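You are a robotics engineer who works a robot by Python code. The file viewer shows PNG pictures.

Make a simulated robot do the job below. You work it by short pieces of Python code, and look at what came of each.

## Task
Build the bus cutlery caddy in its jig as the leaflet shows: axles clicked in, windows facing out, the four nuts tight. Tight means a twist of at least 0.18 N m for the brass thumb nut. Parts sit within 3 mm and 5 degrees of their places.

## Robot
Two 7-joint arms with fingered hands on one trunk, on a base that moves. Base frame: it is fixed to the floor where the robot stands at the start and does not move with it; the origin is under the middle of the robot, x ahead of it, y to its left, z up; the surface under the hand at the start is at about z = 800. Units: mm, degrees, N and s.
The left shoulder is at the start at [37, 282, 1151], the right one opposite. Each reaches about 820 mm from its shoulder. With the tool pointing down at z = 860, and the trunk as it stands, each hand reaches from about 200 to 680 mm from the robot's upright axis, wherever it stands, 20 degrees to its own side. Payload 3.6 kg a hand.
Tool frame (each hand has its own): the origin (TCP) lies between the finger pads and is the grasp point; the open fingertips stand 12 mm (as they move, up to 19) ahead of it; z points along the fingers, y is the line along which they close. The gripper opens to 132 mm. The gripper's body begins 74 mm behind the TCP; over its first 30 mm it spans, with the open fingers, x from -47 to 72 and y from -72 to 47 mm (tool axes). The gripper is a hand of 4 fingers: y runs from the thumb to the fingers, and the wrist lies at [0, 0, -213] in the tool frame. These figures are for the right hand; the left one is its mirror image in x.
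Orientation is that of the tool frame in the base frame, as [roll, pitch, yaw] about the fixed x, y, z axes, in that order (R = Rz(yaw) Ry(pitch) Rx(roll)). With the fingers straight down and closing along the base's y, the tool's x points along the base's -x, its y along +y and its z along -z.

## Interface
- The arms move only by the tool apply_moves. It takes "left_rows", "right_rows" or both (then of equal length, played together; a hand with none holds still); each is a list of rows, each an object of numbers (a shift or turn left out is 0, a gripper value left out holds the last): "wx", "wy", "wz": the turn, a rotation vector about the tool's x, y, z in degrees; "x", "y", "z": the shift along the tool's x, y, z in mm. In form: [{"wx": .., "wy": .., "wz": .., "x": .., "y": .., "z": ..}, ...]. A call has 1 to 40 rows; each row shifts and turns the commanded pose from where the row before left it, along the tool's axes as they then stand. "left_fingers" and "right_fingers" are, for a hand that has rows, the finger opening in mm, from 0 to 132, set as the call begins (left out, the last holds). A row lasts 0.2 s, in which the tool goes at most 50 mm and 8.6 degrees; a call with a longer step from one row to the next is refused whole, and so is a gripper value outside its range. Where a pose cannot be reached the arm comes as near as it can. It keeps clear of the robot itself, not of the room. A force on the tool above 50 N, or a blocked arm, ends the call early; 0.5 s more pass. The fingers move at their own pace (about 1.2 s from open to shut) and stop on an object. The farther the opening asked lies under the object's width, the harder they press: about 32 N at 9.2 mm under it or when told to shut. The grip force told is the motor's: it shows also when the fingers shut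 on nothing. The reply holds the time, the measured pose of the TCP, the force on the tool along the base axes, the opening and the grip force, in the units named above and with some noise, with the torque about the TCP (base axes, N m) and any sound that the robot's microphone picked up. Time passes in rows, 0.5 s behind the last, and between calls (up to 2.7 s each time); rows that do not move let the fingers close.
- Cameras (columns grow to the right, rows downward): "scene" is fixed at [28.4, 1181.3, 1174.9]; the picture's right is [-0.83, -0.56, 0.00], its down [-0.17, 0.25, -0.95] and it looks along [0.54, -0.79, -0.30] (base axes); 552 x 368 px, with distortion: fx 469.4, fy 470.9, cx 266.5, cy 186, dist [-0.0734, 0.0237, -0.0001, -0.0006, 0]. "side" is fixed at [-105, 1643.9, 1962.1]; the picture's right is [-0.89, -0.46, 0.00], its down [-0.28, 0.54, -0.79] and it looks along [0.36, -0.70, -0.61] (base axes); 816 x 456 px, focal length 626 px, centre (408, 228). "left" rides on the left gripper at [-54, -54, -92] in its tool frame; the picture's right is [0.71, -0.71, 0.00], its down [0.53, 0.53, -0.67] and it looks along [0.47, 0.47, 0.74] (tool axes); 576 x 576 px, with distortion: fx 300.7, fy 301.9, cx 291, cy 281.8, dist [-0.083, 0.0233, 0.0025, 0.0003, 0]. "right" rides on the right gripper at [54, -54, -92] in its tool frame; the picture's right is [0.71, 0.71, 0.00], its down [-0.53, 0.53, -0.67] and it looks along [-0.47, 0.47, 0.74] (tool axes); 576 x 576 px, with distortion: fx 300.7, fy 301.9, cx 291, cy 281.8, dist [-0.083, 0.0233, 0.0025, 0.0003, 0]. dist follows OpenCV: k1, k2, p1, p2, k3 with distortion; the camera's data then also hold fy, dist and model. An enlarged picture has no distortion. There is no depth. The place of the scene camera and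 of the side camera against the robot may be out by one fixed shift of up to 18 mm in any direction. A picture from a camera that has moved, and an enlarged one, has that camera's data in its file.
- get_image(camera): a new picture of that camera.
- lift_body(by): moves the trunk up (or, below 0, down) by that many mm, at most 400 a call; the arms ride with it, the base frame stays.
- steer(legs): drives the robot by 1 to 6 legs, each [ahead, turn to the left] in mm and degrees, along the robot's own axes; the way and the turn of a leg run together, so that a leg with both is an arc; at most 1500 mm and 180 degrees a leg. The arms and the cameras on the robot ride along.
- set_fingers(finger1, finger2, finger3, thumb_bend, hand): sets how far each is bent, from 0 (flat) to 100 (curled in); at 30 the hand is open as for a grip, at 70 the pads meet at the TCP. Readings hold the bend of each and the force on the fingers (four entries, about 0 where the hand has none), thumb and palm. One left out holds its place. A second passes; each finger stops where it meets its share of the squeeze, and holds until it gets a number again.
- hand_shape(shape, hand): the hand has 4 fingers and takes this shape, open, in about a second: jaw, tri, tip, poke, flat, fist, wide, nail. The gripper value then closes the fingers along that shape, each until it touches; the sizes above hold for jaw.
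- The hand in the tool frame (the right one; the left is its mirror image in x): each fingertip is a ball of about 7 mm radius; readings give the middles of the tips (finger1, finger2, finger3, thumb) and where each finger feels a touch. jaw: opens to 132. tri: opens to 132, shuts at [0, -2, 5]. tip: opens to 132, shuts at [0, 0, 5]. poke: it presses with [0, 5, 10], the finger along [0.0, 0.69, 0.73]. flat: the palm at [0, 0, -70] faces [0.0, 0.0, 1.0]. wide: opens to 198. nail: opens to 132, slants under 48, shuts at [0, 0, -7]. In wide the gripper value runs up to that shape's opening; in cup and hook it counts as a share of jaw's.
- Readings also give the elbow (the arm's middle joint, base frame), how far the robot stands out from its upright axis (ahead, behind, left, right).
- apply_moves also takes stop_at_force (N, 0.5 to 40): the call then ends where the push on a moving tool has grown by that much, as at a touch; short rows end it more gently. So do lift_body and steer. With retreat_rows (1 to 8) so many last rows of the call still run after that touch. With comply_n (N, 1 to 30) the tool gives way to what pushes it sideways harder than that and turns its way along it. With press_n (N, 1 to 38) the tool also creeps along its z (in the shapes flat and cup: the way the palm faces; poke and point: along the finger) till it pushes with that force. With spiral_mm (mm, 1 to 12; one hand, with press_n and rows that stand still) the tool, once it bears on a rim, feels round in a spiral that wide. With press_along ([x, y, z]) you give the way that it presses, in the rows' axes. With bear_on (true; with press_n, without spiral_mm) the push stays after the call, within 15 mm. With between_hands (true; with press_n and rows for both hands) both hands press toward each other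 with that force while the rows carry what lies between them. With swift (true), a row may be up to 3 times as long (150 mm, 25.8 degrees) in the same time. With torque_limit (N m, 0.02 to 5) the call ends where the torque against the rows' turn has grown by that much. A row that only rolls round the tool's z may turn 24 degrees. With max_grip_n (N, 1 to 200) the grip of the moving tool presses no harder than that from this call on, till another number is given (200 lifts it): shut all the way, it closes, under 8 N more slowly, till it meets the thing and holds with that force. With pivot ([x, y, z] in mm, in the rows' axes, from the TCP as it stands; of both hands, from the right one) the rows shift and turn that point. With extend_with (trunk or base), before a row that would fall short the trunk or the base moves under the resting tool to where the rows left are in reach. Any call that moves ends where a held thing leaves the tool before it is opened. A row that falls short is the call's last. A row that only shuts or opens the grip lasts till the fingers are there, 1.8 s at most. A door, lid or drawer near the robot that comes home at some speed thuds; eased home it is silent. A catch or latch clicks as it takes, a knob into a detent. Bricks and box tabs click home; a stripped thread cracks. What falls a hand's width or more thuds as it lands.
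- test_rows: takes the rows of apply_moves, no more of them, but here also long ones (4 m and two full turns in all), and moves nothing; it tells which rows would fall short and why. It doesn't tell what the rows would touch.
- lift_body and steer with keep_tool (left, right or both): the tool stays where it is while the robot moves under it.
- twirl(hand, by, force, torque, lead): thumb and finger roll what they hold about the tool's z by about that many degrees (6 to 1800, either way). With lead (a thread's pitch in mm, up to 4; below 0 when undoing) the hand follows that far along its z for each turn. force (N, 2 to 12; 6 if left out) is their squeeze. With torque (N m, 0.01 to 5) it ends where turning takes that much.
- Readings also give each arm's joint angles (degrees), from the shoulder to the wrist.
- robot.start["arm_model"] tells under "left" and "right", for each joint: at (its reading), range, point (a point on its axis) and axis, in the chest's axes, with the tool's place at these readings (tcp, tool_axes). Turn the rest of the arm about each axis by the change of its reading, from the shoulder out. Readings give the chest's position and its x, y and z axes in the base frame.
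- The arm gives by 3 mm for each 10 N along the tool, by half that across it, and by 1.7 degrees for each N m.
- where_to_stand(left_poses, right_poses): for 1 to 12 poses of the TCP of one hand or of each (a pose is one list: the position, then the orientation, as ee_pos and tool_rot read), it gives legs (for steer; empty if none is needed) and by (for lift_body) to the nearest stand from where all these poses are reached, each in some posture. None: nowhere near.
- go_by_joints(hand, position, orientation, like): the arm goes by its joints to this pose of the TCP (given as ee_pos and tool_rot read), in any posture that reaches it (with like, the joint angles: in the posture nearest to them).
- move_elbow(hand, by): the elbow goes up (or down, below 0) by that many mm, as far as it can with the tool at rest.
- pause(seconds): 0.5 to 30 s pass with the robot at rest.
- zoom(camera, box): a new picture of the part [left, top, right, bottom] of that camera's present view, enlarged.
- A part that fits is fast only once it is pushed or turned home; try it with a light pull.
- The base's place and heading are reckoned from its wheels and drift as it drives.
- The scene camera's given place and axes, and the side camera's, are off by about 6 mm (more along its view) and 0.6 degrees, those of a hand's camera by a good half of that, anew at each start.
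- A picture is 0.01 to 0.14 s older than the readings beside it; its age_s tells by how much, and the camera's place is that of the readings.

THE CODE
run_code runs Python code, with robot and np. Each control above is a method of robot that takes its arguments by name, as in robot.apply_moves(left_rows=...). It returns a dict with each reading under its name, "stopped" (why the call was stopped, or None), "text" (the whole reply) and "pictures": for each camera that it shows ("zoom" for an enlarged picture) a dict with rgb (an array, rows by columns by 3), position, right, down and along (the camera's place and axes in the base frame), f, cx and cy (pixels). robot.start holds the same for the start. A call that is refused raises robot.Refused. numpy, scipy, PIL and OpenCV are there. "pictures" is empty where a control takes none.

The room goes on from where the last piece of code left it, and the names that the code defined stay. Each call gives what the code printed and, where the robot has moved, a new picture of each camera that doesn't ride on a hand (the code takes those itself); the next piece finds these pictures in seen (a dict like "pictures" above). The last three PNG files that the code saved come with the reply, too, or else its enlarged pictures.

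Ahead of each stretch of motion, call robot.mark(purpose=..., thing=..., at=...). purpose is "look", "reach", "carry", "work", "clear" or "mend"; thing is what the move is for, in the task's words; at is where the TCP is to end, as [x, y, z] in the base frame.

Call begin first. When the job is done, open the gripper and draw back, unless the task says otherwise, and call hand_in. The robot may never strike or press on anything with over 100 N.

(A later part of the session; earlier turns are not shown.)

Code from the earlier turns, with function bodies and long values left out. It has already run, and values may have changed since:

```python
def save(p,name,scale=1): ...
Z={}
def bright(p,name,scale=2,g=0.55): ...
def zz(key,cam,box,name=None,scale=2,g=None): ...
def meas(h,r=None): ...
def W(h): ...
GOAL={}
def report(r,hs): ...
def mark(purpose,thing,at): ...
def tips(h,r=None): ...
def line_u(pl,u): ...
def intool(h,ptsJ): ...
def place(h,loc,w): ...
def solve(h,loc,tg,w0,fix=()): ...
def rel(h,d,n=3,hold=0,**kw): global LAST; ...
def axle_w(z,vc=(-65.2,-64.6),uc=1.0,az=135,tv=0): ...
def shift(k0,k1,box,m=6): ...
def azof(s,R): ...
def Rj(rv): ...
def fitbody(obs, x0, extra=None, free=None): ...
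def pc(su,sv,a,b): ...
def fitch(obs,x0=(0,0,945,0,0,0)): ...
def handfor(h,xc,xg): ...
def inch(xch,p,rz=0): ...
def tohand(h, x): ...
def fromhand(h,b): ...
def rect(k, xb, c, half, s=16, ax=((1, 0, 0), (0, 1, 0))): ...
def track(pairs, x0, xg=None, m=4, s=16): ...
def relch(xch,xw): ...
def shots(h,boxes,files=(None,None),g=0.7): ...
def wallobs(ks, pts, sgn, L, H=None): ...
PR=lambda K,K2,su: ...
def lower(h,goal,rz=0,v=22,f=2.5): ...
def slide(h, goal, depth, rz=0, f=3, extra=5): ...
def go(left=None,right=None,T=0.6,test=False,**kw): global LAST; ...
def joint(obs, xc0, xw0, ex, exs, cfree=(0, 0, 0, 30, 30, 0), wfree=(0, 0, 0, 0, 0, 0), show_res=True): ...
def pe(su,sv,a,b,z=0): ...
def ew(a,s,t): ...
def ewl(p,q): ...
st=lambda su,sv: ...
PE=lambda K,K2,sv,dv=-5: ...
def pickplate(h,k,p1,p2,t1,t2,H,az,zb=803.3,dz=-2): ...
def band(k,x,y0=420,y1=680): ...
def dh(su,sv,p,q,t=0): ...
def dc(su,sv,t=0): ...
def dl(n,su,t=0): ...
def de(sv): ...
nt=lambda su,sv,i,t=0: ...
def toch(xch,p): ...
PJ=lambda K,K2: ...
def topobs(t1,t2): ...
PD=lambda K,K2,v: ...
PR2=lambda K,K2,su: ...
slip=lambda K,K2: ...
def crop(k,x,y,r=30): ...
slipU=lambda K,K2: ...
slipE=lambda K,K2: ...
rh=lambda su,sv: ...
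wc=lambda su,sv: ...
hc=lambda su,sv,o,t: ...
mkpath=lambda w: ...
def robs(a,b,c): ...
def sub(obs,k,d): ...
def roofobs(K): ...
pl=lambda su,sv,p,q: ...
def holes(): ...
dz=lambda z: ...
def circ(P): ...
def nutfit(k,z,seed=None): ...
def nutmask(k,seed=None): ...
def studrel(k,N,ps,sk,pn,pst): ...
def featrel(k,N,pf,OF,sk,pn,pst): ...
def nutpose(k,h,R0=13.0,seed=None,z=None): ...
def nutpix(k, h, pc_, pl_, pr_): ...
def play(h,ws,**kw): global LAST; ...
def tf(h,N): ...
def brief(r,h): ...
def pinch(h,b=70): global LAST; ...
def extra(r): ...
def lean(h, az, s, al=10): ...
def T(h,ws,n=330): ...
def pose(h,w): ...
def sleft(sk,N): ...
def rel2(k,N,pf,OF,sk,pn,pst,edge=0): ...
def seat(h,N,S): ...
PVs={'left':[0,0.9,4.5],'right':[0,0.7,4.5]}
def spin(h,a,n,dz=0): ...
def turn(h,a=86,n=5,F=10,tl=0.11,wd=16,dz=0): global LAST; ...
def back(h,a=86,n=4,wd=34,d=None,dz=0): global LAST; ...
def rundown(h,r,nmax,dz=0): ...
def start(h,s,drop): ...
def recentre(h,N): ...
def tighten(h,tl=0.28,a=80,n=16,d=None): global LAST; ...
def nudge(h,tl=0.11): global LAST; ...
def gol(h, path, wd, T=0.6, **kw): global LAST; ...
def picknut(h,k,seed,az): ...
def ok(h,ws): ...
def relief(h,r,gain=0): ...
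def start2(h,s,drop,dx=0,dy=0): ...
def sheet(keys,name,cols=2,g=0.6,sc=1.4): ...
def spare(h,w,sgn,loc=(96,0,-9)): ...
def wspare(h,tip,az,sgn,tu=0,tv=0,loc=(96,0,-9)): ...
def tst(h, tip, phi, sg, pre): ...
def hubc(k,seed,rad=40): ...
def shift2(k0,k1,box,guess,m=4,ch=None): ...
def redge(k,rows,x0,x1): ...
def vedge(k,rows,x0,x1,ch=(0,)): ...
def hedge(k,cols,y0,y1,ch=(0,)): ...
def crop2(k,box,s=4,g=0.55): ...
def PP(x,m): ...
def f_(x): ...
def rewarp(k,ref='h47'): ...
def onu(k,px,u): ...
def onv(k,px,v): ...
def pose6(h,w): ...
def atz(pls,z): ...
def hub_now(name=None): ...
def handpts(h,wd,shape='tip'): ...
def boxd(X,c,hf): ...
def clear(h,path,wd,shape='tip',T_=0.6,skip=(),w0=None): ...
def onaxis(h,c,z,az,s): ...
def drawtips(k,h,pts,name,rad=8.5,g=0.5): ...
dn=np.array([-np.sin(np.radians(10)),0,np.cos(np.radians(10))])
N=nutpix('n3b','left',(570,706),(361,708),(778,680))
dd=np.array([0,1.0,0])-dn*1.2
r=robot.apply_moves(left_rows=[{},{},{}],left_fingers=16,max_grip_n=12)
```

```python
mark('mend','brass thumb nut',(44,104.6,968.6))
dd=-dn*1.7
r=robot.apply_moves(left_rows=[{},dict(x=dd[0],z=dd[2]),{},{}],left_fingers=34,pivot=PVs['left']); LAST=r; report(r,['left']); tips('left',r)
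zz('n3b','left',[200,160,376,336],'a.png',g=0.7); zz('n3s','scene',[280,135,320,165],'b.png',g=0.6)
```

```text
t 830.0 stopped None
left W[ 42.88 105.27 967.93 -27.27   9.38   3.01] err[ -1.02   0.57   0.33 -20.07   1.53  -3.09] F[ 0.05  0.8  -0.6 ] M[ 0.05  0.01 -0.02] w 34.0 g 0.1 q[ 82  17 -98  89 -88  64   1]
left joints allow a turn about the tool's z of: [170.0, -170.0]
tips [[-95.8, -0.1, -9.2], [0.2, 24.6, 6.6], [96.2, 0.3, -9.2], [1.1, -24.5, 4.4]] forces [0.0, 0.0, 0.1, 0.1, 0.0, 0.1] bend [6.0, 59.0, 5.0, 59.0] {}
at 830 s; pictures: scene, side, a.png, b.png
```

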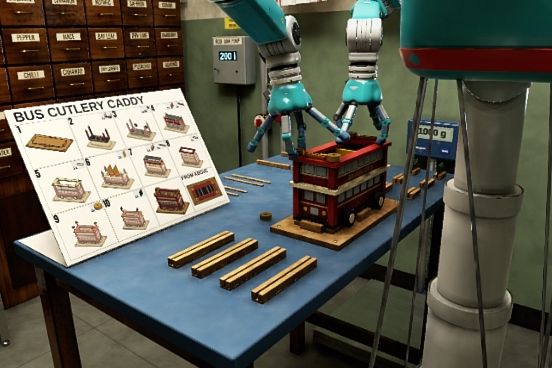

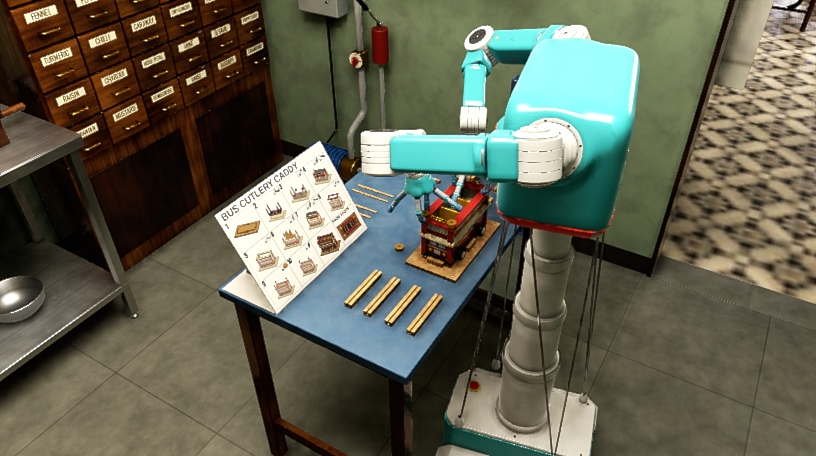

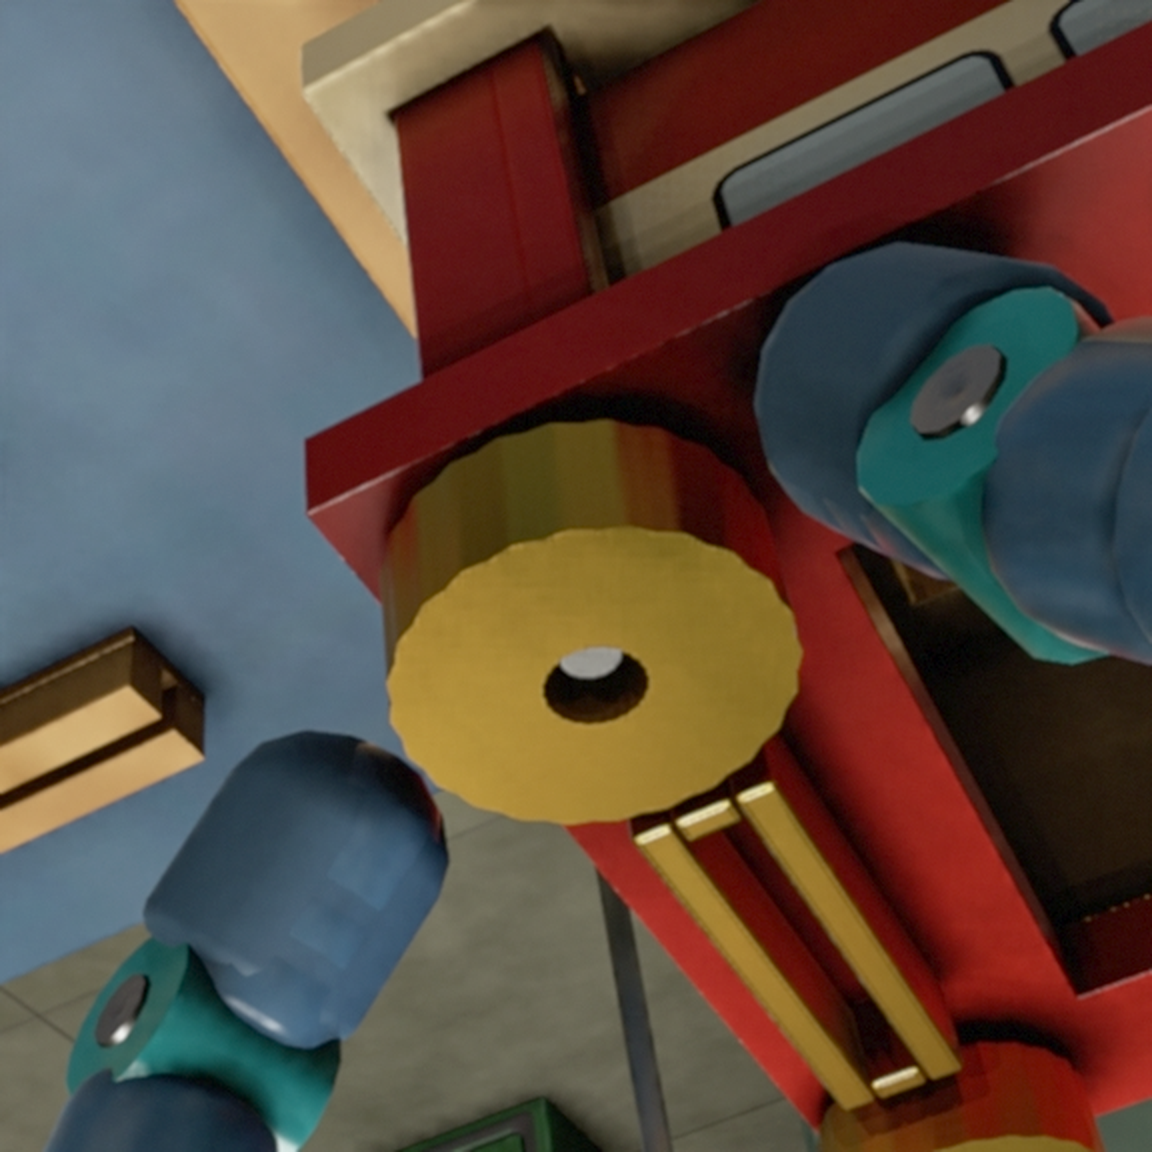

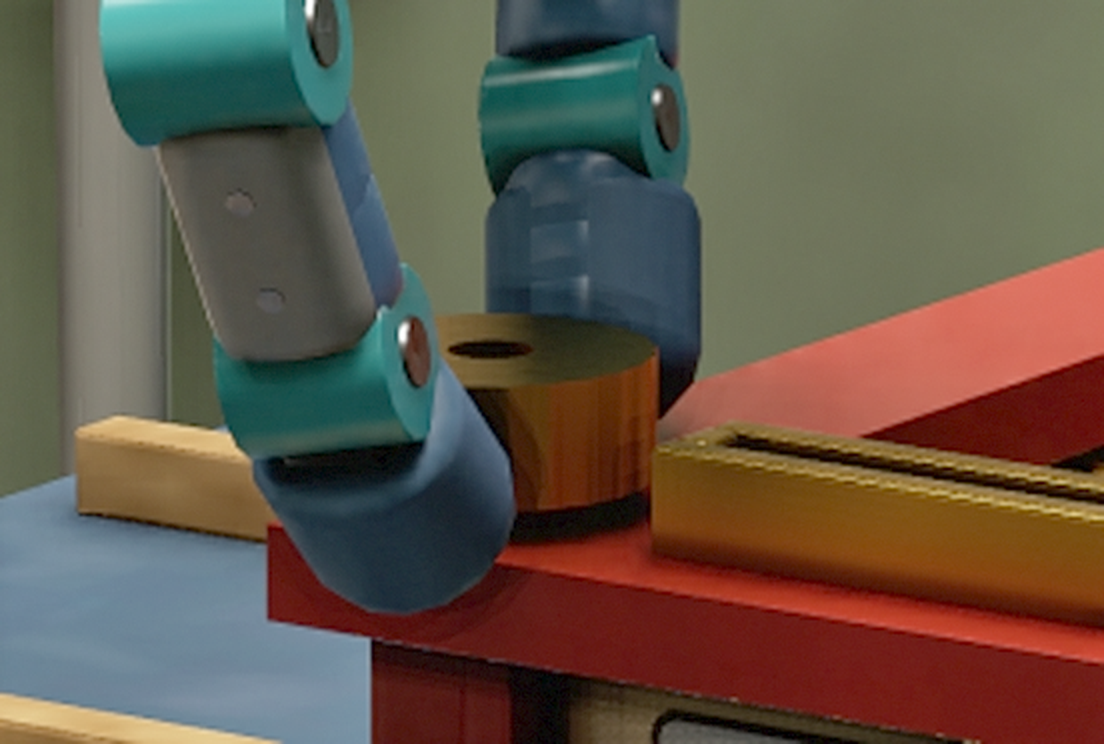

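```python
N=nutpix('n3b','left',(596,684),(388,686),(803,658)); print(tf('left',N))
mark('work','tighten the brass thumb nut',(43,105.2,968))
r=robot.apply_moves(left_rows=[{},{}],left_fingers=16,max_grip_n=10); LAST=r; report(r,['left']); tips('left',r)
zz('n3c','left',[200,160,376,336],'a.png',g=0.7); zz('n3t','scene',[280,135,320,165],'b.png',g=0.6)
```

```text
nut top [ 42.38 105.4  966.39] from TCP [-0.5   0.13 -1.54]
[0.17 0.28 1.59]
t 831.7 stopped None
left W[ 45.56 106.89 975.83 -27.34   9.01   2.93] err[  1.66   2.19   8.23 -20.14   1.16  -3.17] F[ 3.09  4.91 27.7 ] M[ 0.13 -0.18 -0.01] w 20.7 g 9.9 q[ 82  18 -97  89 -87  65   1]
left joints allow a turn about the tool's z of: [170.0, -170.0]
tips [[-85.1, -0.2, -0.9], [-0.5, 12.0, 3.1], [82.2, 0.6, 1.1], [-0.2, -11.0, 2.4]] forces [0.0, 0.1, 0.0, 0.0, 0.1, 0.1] bend [17.0, 68.0, 19.0, 65.0] {}
at 833 s; pictures: scene, side, a.png, b.png
```

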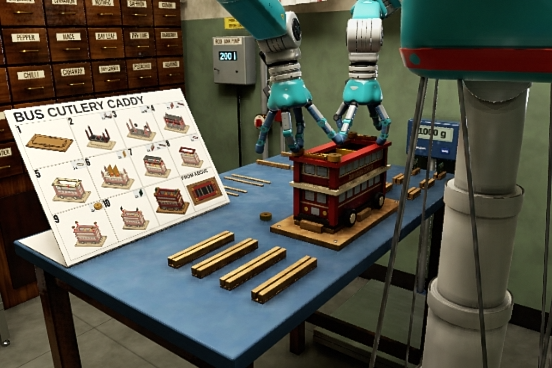

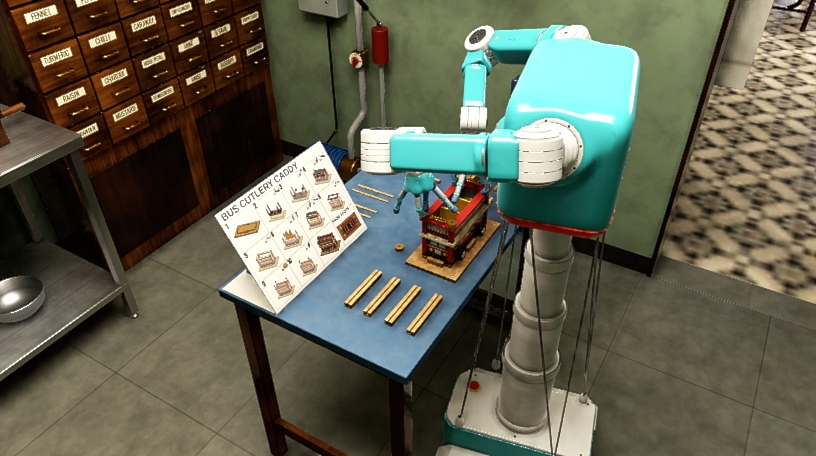

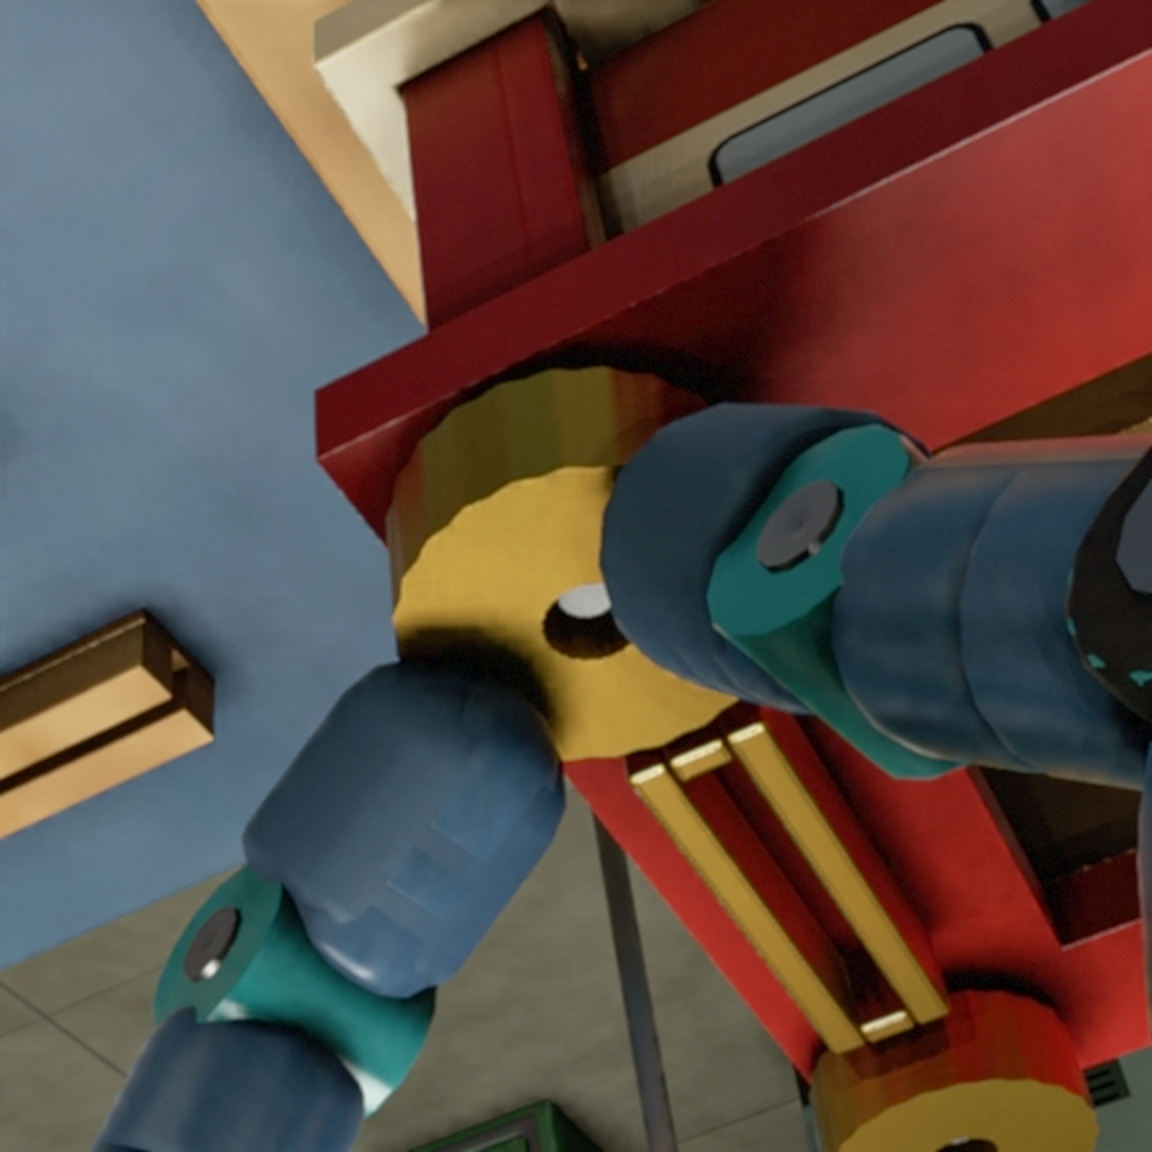

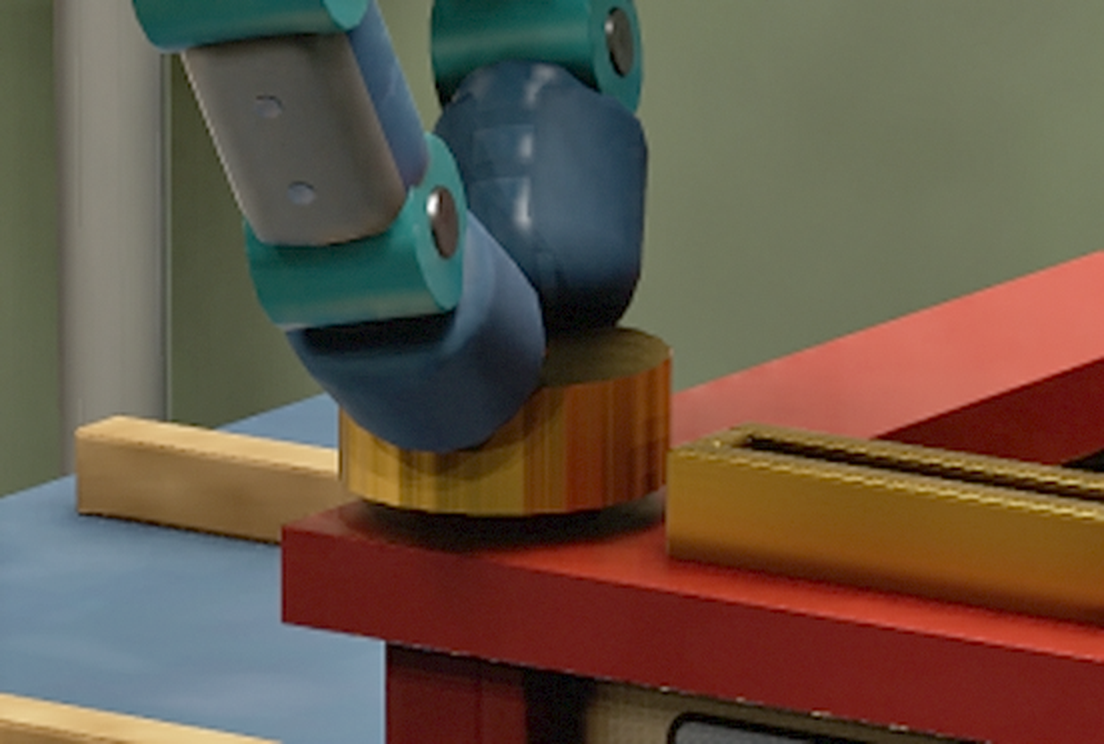

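```python
mark('mend','brass thumb nut',(43,105,967.5))
dd=dn*0.6
r=robot.apply_moves(left_rows=[{},dict(x=dd[0],z=dd[2]),{}],left_fingers=33,pivot=PVs['left']); LAST=r; report(r,['left']); tips('left',r)
zz('n3b','left',[200,160,376,336],'a.png',g=0.7); zz('n3s','scene',[280,135,320,165],'b.png',g=0.6)
print(r['right_contact_force'])
```

```text
t 834.0 stopped None
left W[ 42.31 105.1  968.76 -27.35   9.34   3.16] err[ -1.59   0.4    1.16 -20.15   1.49  -2.94] F[ 2.61 -0.13  1.6 ] M[-0.03 -0.01  0.01] w 32.5 g 0.1 q[ 82  17 -98  89 -88  64   1]
left joints allow a turn about the tool's z of: [170.0, -170.0]
tips [[-89.4, 0.6, -3.5], [0.4, 23.4, 5.8], [96.8, 0.1, -8.8], [-0.5, -22.7, 4.5]] forces [0.1, 0.0, 0.0, 0.1, 0.0, 0.1] bend [11.0, 60.0, 6.0, 60.0] {}
[-0.7, -1.5, 20.4]
at 835 s; pictures: scene, side, a.png, b.png
```

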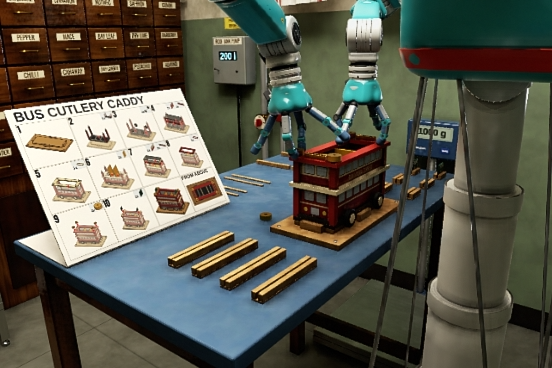

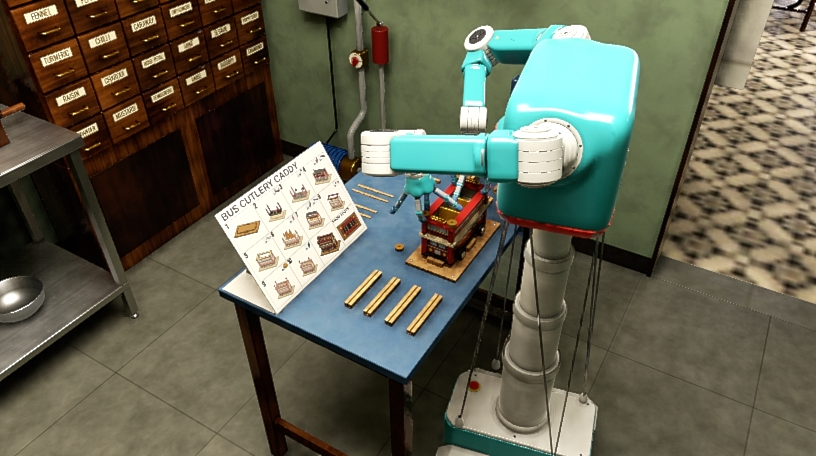

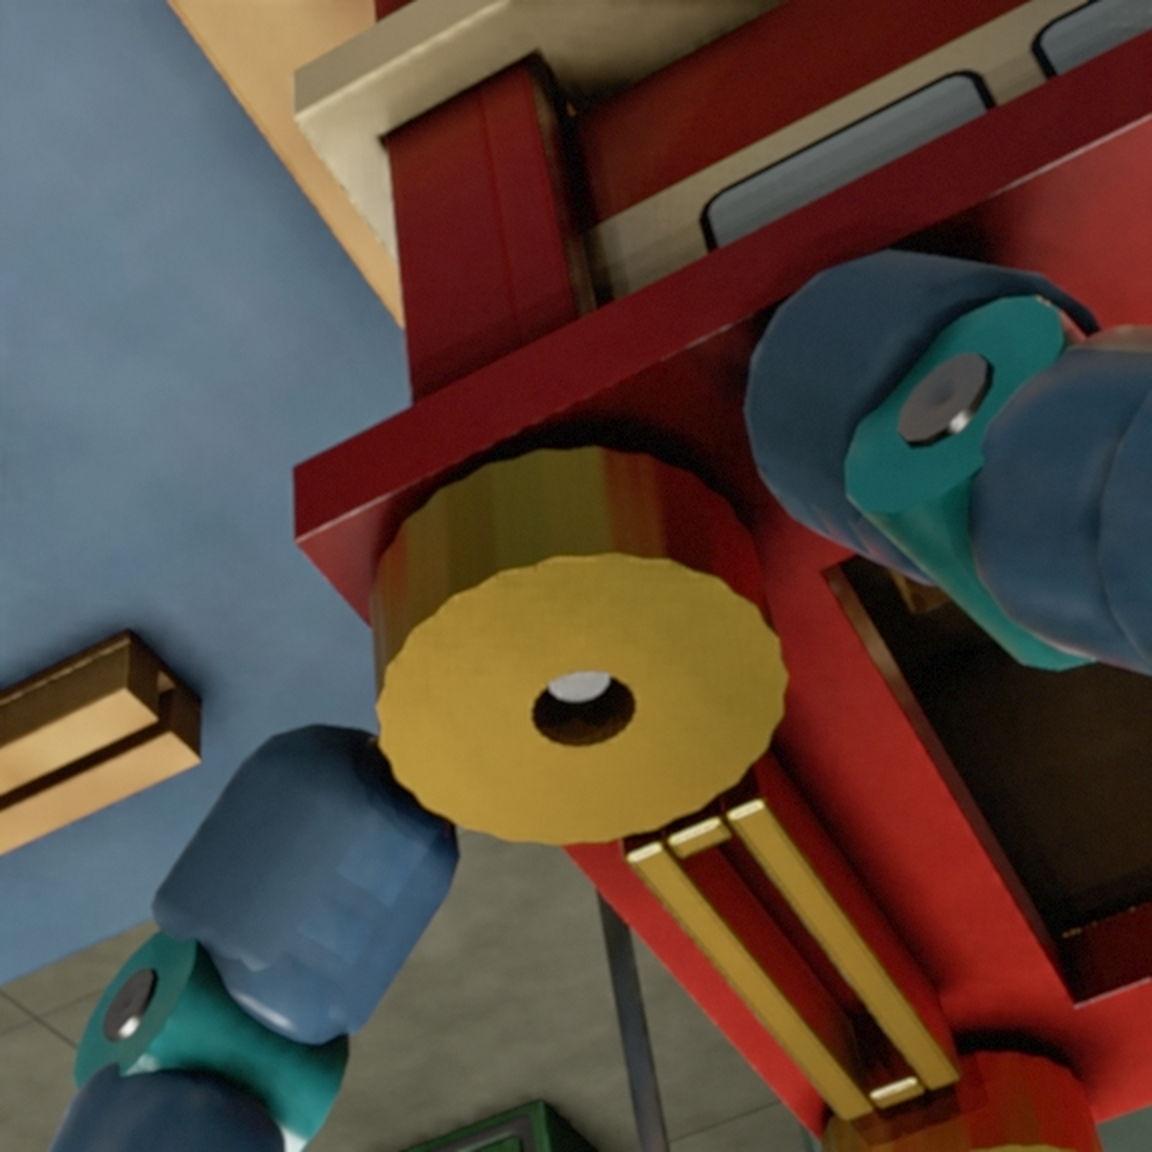

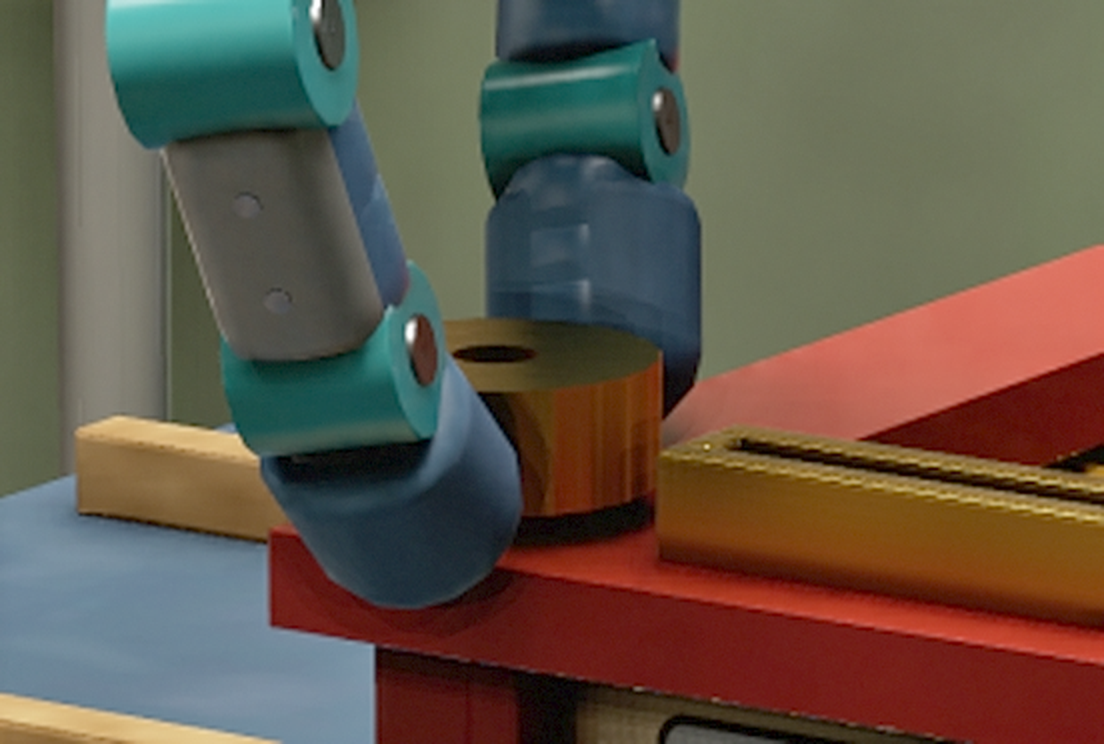

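```python
r=robot.pause(seconds=0.5); LAST=r; report(r,['left','right']); tips('left',r); tips('right',r); print(r['chest position'])
zz('m30','scene',[260,90,410,255],'a.png',g=0.7); zz('m31','side',[370,140,515,285],'b.png',g=0.7)
```

```text
t 838.2 stopped None
left W[ 42.14 105.04 968.65 -27.39   9.34   3.16] err[ -1.76   0.34   1.05 -20.19   1.49  -2.94] F[-0.56 -0.64  2.6 ] M[-0.05 -0.02  0.  ] w 32.5 g 0.0 q[ 82  17 -98  89 -88  64   1]
right W[ -1.61 -70.71 966.72 315.28  -0.05   0.07] err[-0.61  1.29 -5.28  0.28 -0.05  0.07] F[-0.12 -2.71 22.4 ] M[-0.02  0.25  0.07] w 72.9 g 0.2 q[ 65  46 -95 131  58 -75 -65]
tips [[-89.4, 0.6, -3.5], [0.4, 23.4, 5.8], [96.8, 0.1, -8.8], [-0.5, -22.7, 4.5]] forces [0.0, 0.0, 0.1, 0.0, 0.0, 0.0] bend [11.0, 60.0, 6.0, 60.0] {}
tips [[94.3, -0.4, -6.8], [-0.1, 44.4, 4.6], [-92.2, -1.3, -5.8], [0.1, -42.8, 5.4]] forces [0.0, 0.1, 0.0, 0.0, 0.0, 0.1] bend [7.0, 48.0, 9.0, 48.0] {}
[167.5, 377.0, 1342.5]
at 839 s; pictures: scene, side, a.png, b.png
```

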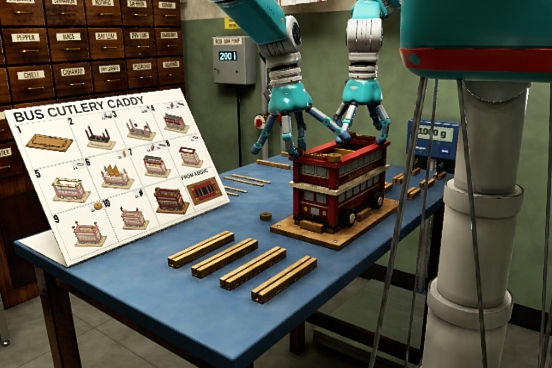

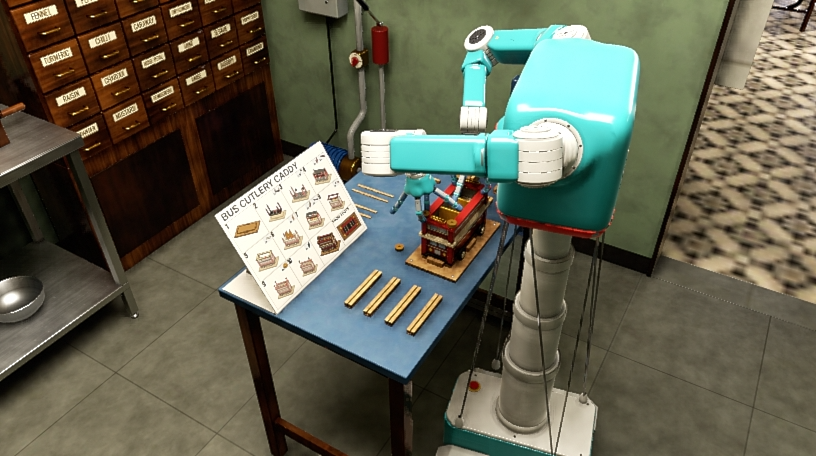

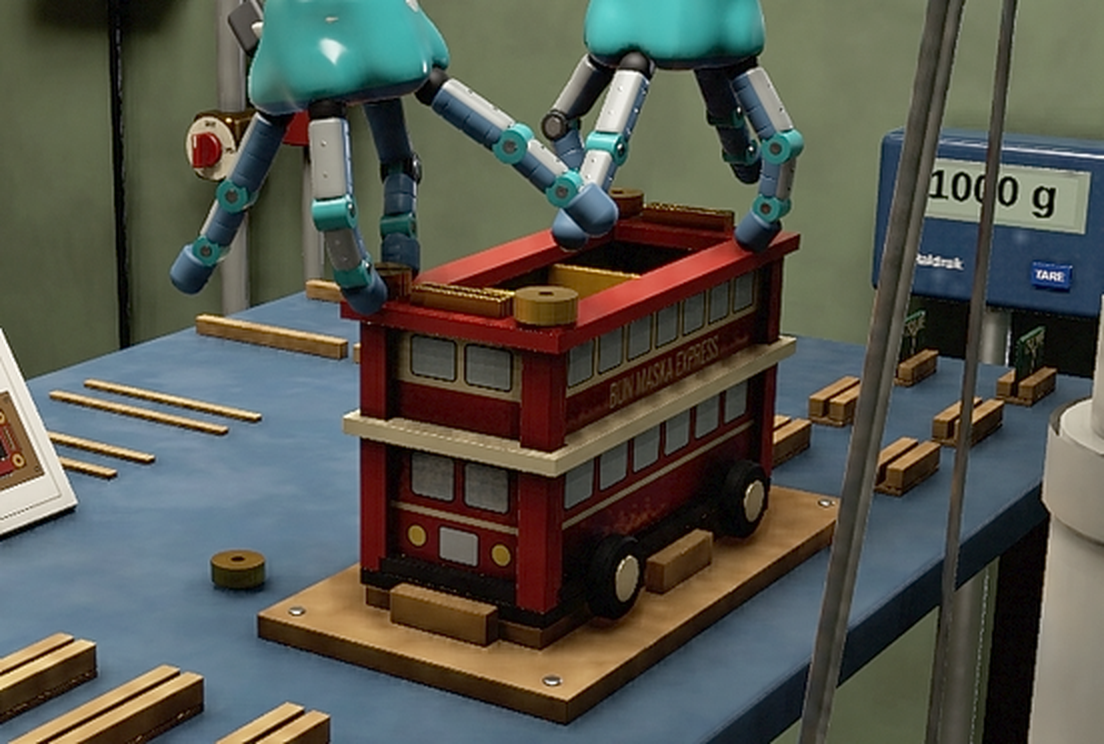

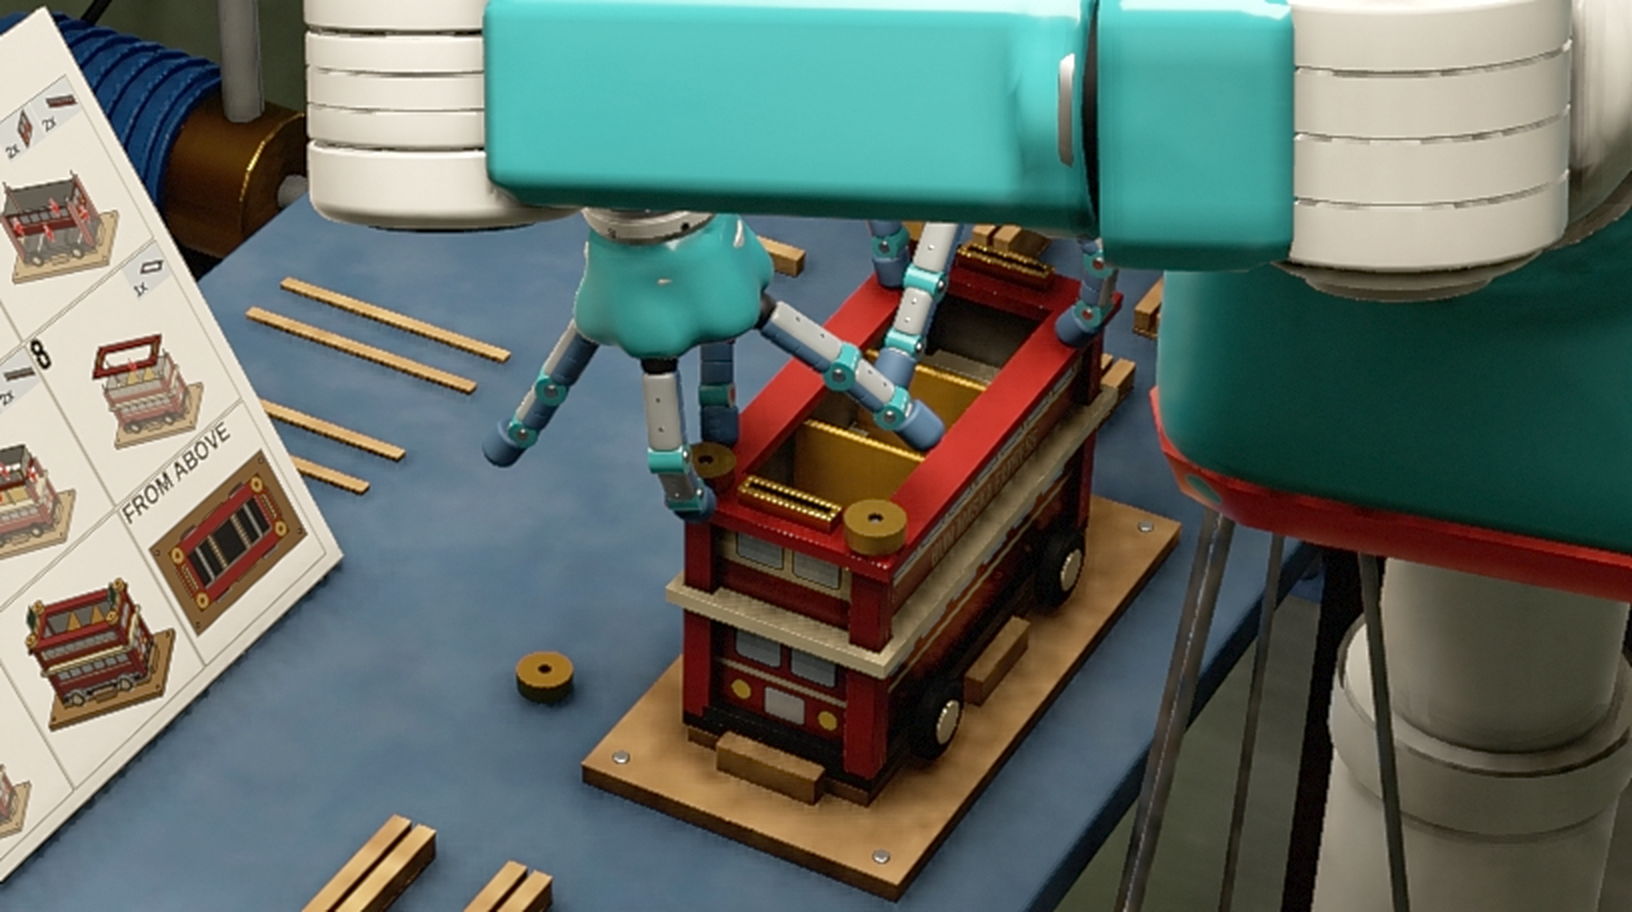

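```python
ks=[]
for i in range(4):
    p=zz('j%d'%i,'scene',[280,120,400,200]); ks.append('j%d'%i); print(p.get('age_s'),end=' ')
print()
for k in ks[1:]:
    print(k,{n:shift(ks[0],k,b).round(2).tolist() for n,b in dict(roofF=(230,195,290,230),roofR=(490,95,525,125),nut=(215,150,285,200),deck=(215,310,290,350)).items()})
bright(Z['j3'],'a.png',2,0.7)
a=Z['j0']['rgb'].astype(float).mean(2); b=Z['j3']['rgb'].astype(float).mean(2); save(np.clip(128+6*(a-b),0,255).astype(np.uint8)[...,None].repeat(3,2),'b.png',2)
```

```text
0.08 0.057 0.057 0.057 
j1 {'roofF': [0.0, 0.0, 0.99], 'roofR': [0.0, 0.0, 1.0], 'nut': [0.0, 0.0, 1.0], 'deck': [0.0, 0.0, 1.0]}
j2 {'roofF': [0.0, 0.0, 0.99], 'roofR': [0.0, 0.0, 1.0], 'nut': [0.0, 0.0, 1.0], 'deck': [0.0, 0.0, 1.0]}
j3 {'roofF': [0.0, 0.0, 0.99], 'roofR': [0.0, 0.0, 1.0], 'nut': [0.0, 0.0, 1.0], 'deck': [0.0, 0.0, 1.0]}
at 842 s; pictures: a.png, b.png
```

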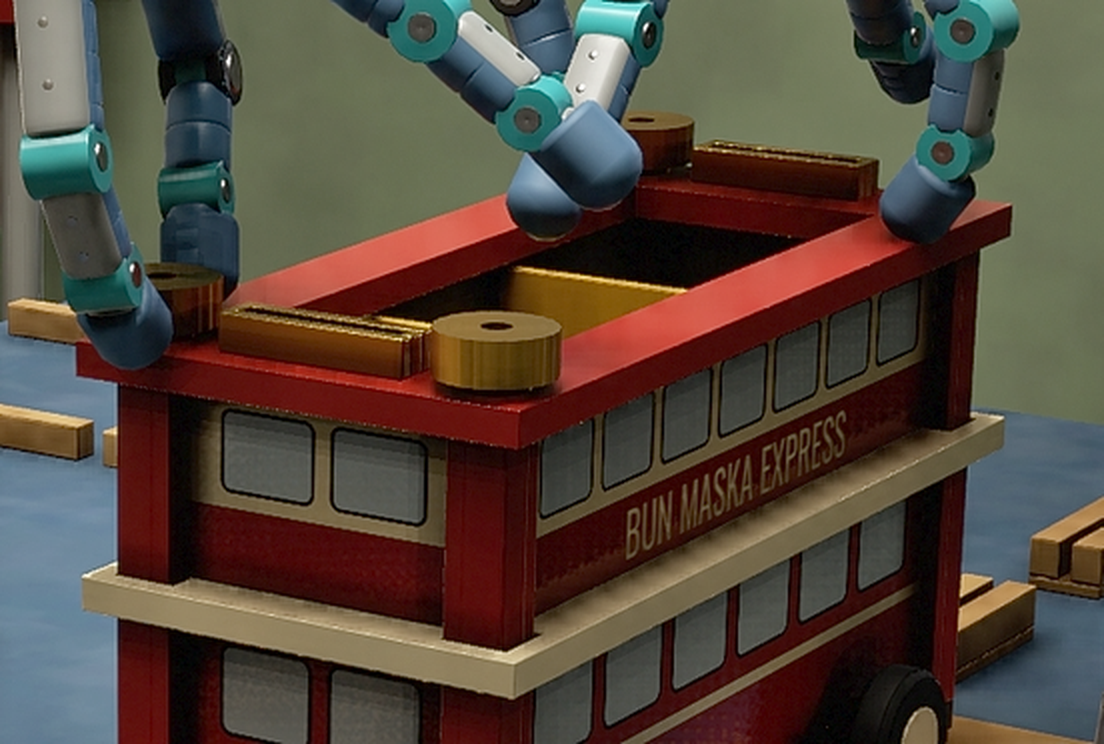

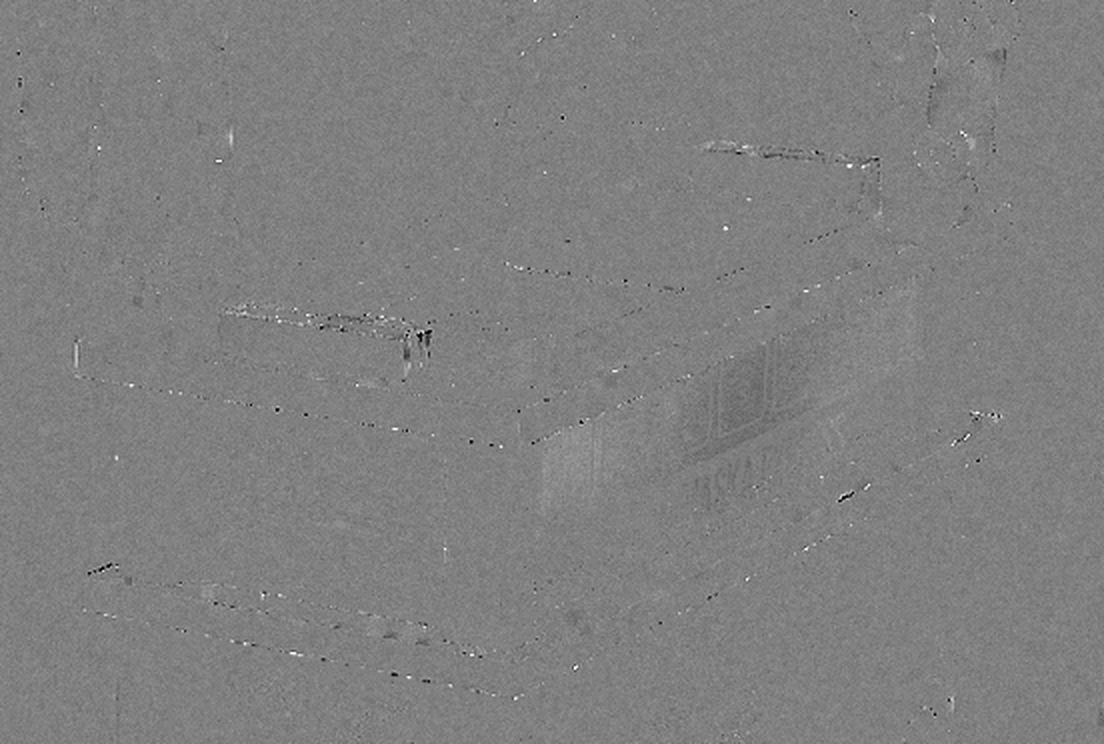

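```python
mark('mend','brass thumb nut',(42.3,105.2,969))
dd=-dn*1.0+np.array([0,0.6,0])
rows=[dict(x=dd[0],y=dd[1],z=dd[2])]+spin('left',51,4)+[{},{}]
r=robot.apply_moves(left_rows=rows,right_rows=[{'z':-1.5},{'z':-1.5},{},{},{},{},{}],pivot=None) if False else None
r=robot.apply_moves(right_rows=[{'z':-1.4},{'z':-1.4}]); print(r['time'],r['right_contact_force'])
r=robot.apply_moves(left_rows=rows,pivot=PVs['left'],swift=True); LAST=r; GOAL['left']=W('left'); report(r,['left','right']); tips('left',r)
zz('n3b','left',[200,160,376,336],'a.png',g=0.7); zz('n3s','scene',[280,120,400,200],'b.png',g=0.7)
```

```text
842.4 [-0.6, -3.2, 15.4]
t 844.1 stopped None
left W[ 43.49 104.97 968.26 -78.36   8.18  -5.39] err[  1.35  -0.07  -0.39 -50.97  -1.16  -8.55] F[0.1  0.01 1.  ] M[-0.01 -0.    0.05] w 32.6 g 0.1 q[ 84  12 -99  86 -89  71 -46]
right W[ -1.16 -71.2  967.05 315.23   0.03   0.12] err[-0.16  0.8  -4.95  0.23  0.03  0.12] F[0.68 0.34 5.3 ] M[-0.    0.02  0.01] w 72.6 g 0.0 q[ 65  46 -95 131  58 -75 -65]
left joints allow a turn about the tool's z of: [120.0, -220.0]
tips [[-89.4, 0.6, -3.5], [0.4, 23.4, 5.8], [96.8, 0.1, -8.8], [-0.5, -22.7, 4.5]] forces [0.0, 0.0, 0.0, 0.0, 0.0, 0.1] bend [11.0, 60.0, 6.0, 60.0] {}
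at 844 s; pictures: scene, side, a.png, b.png
```

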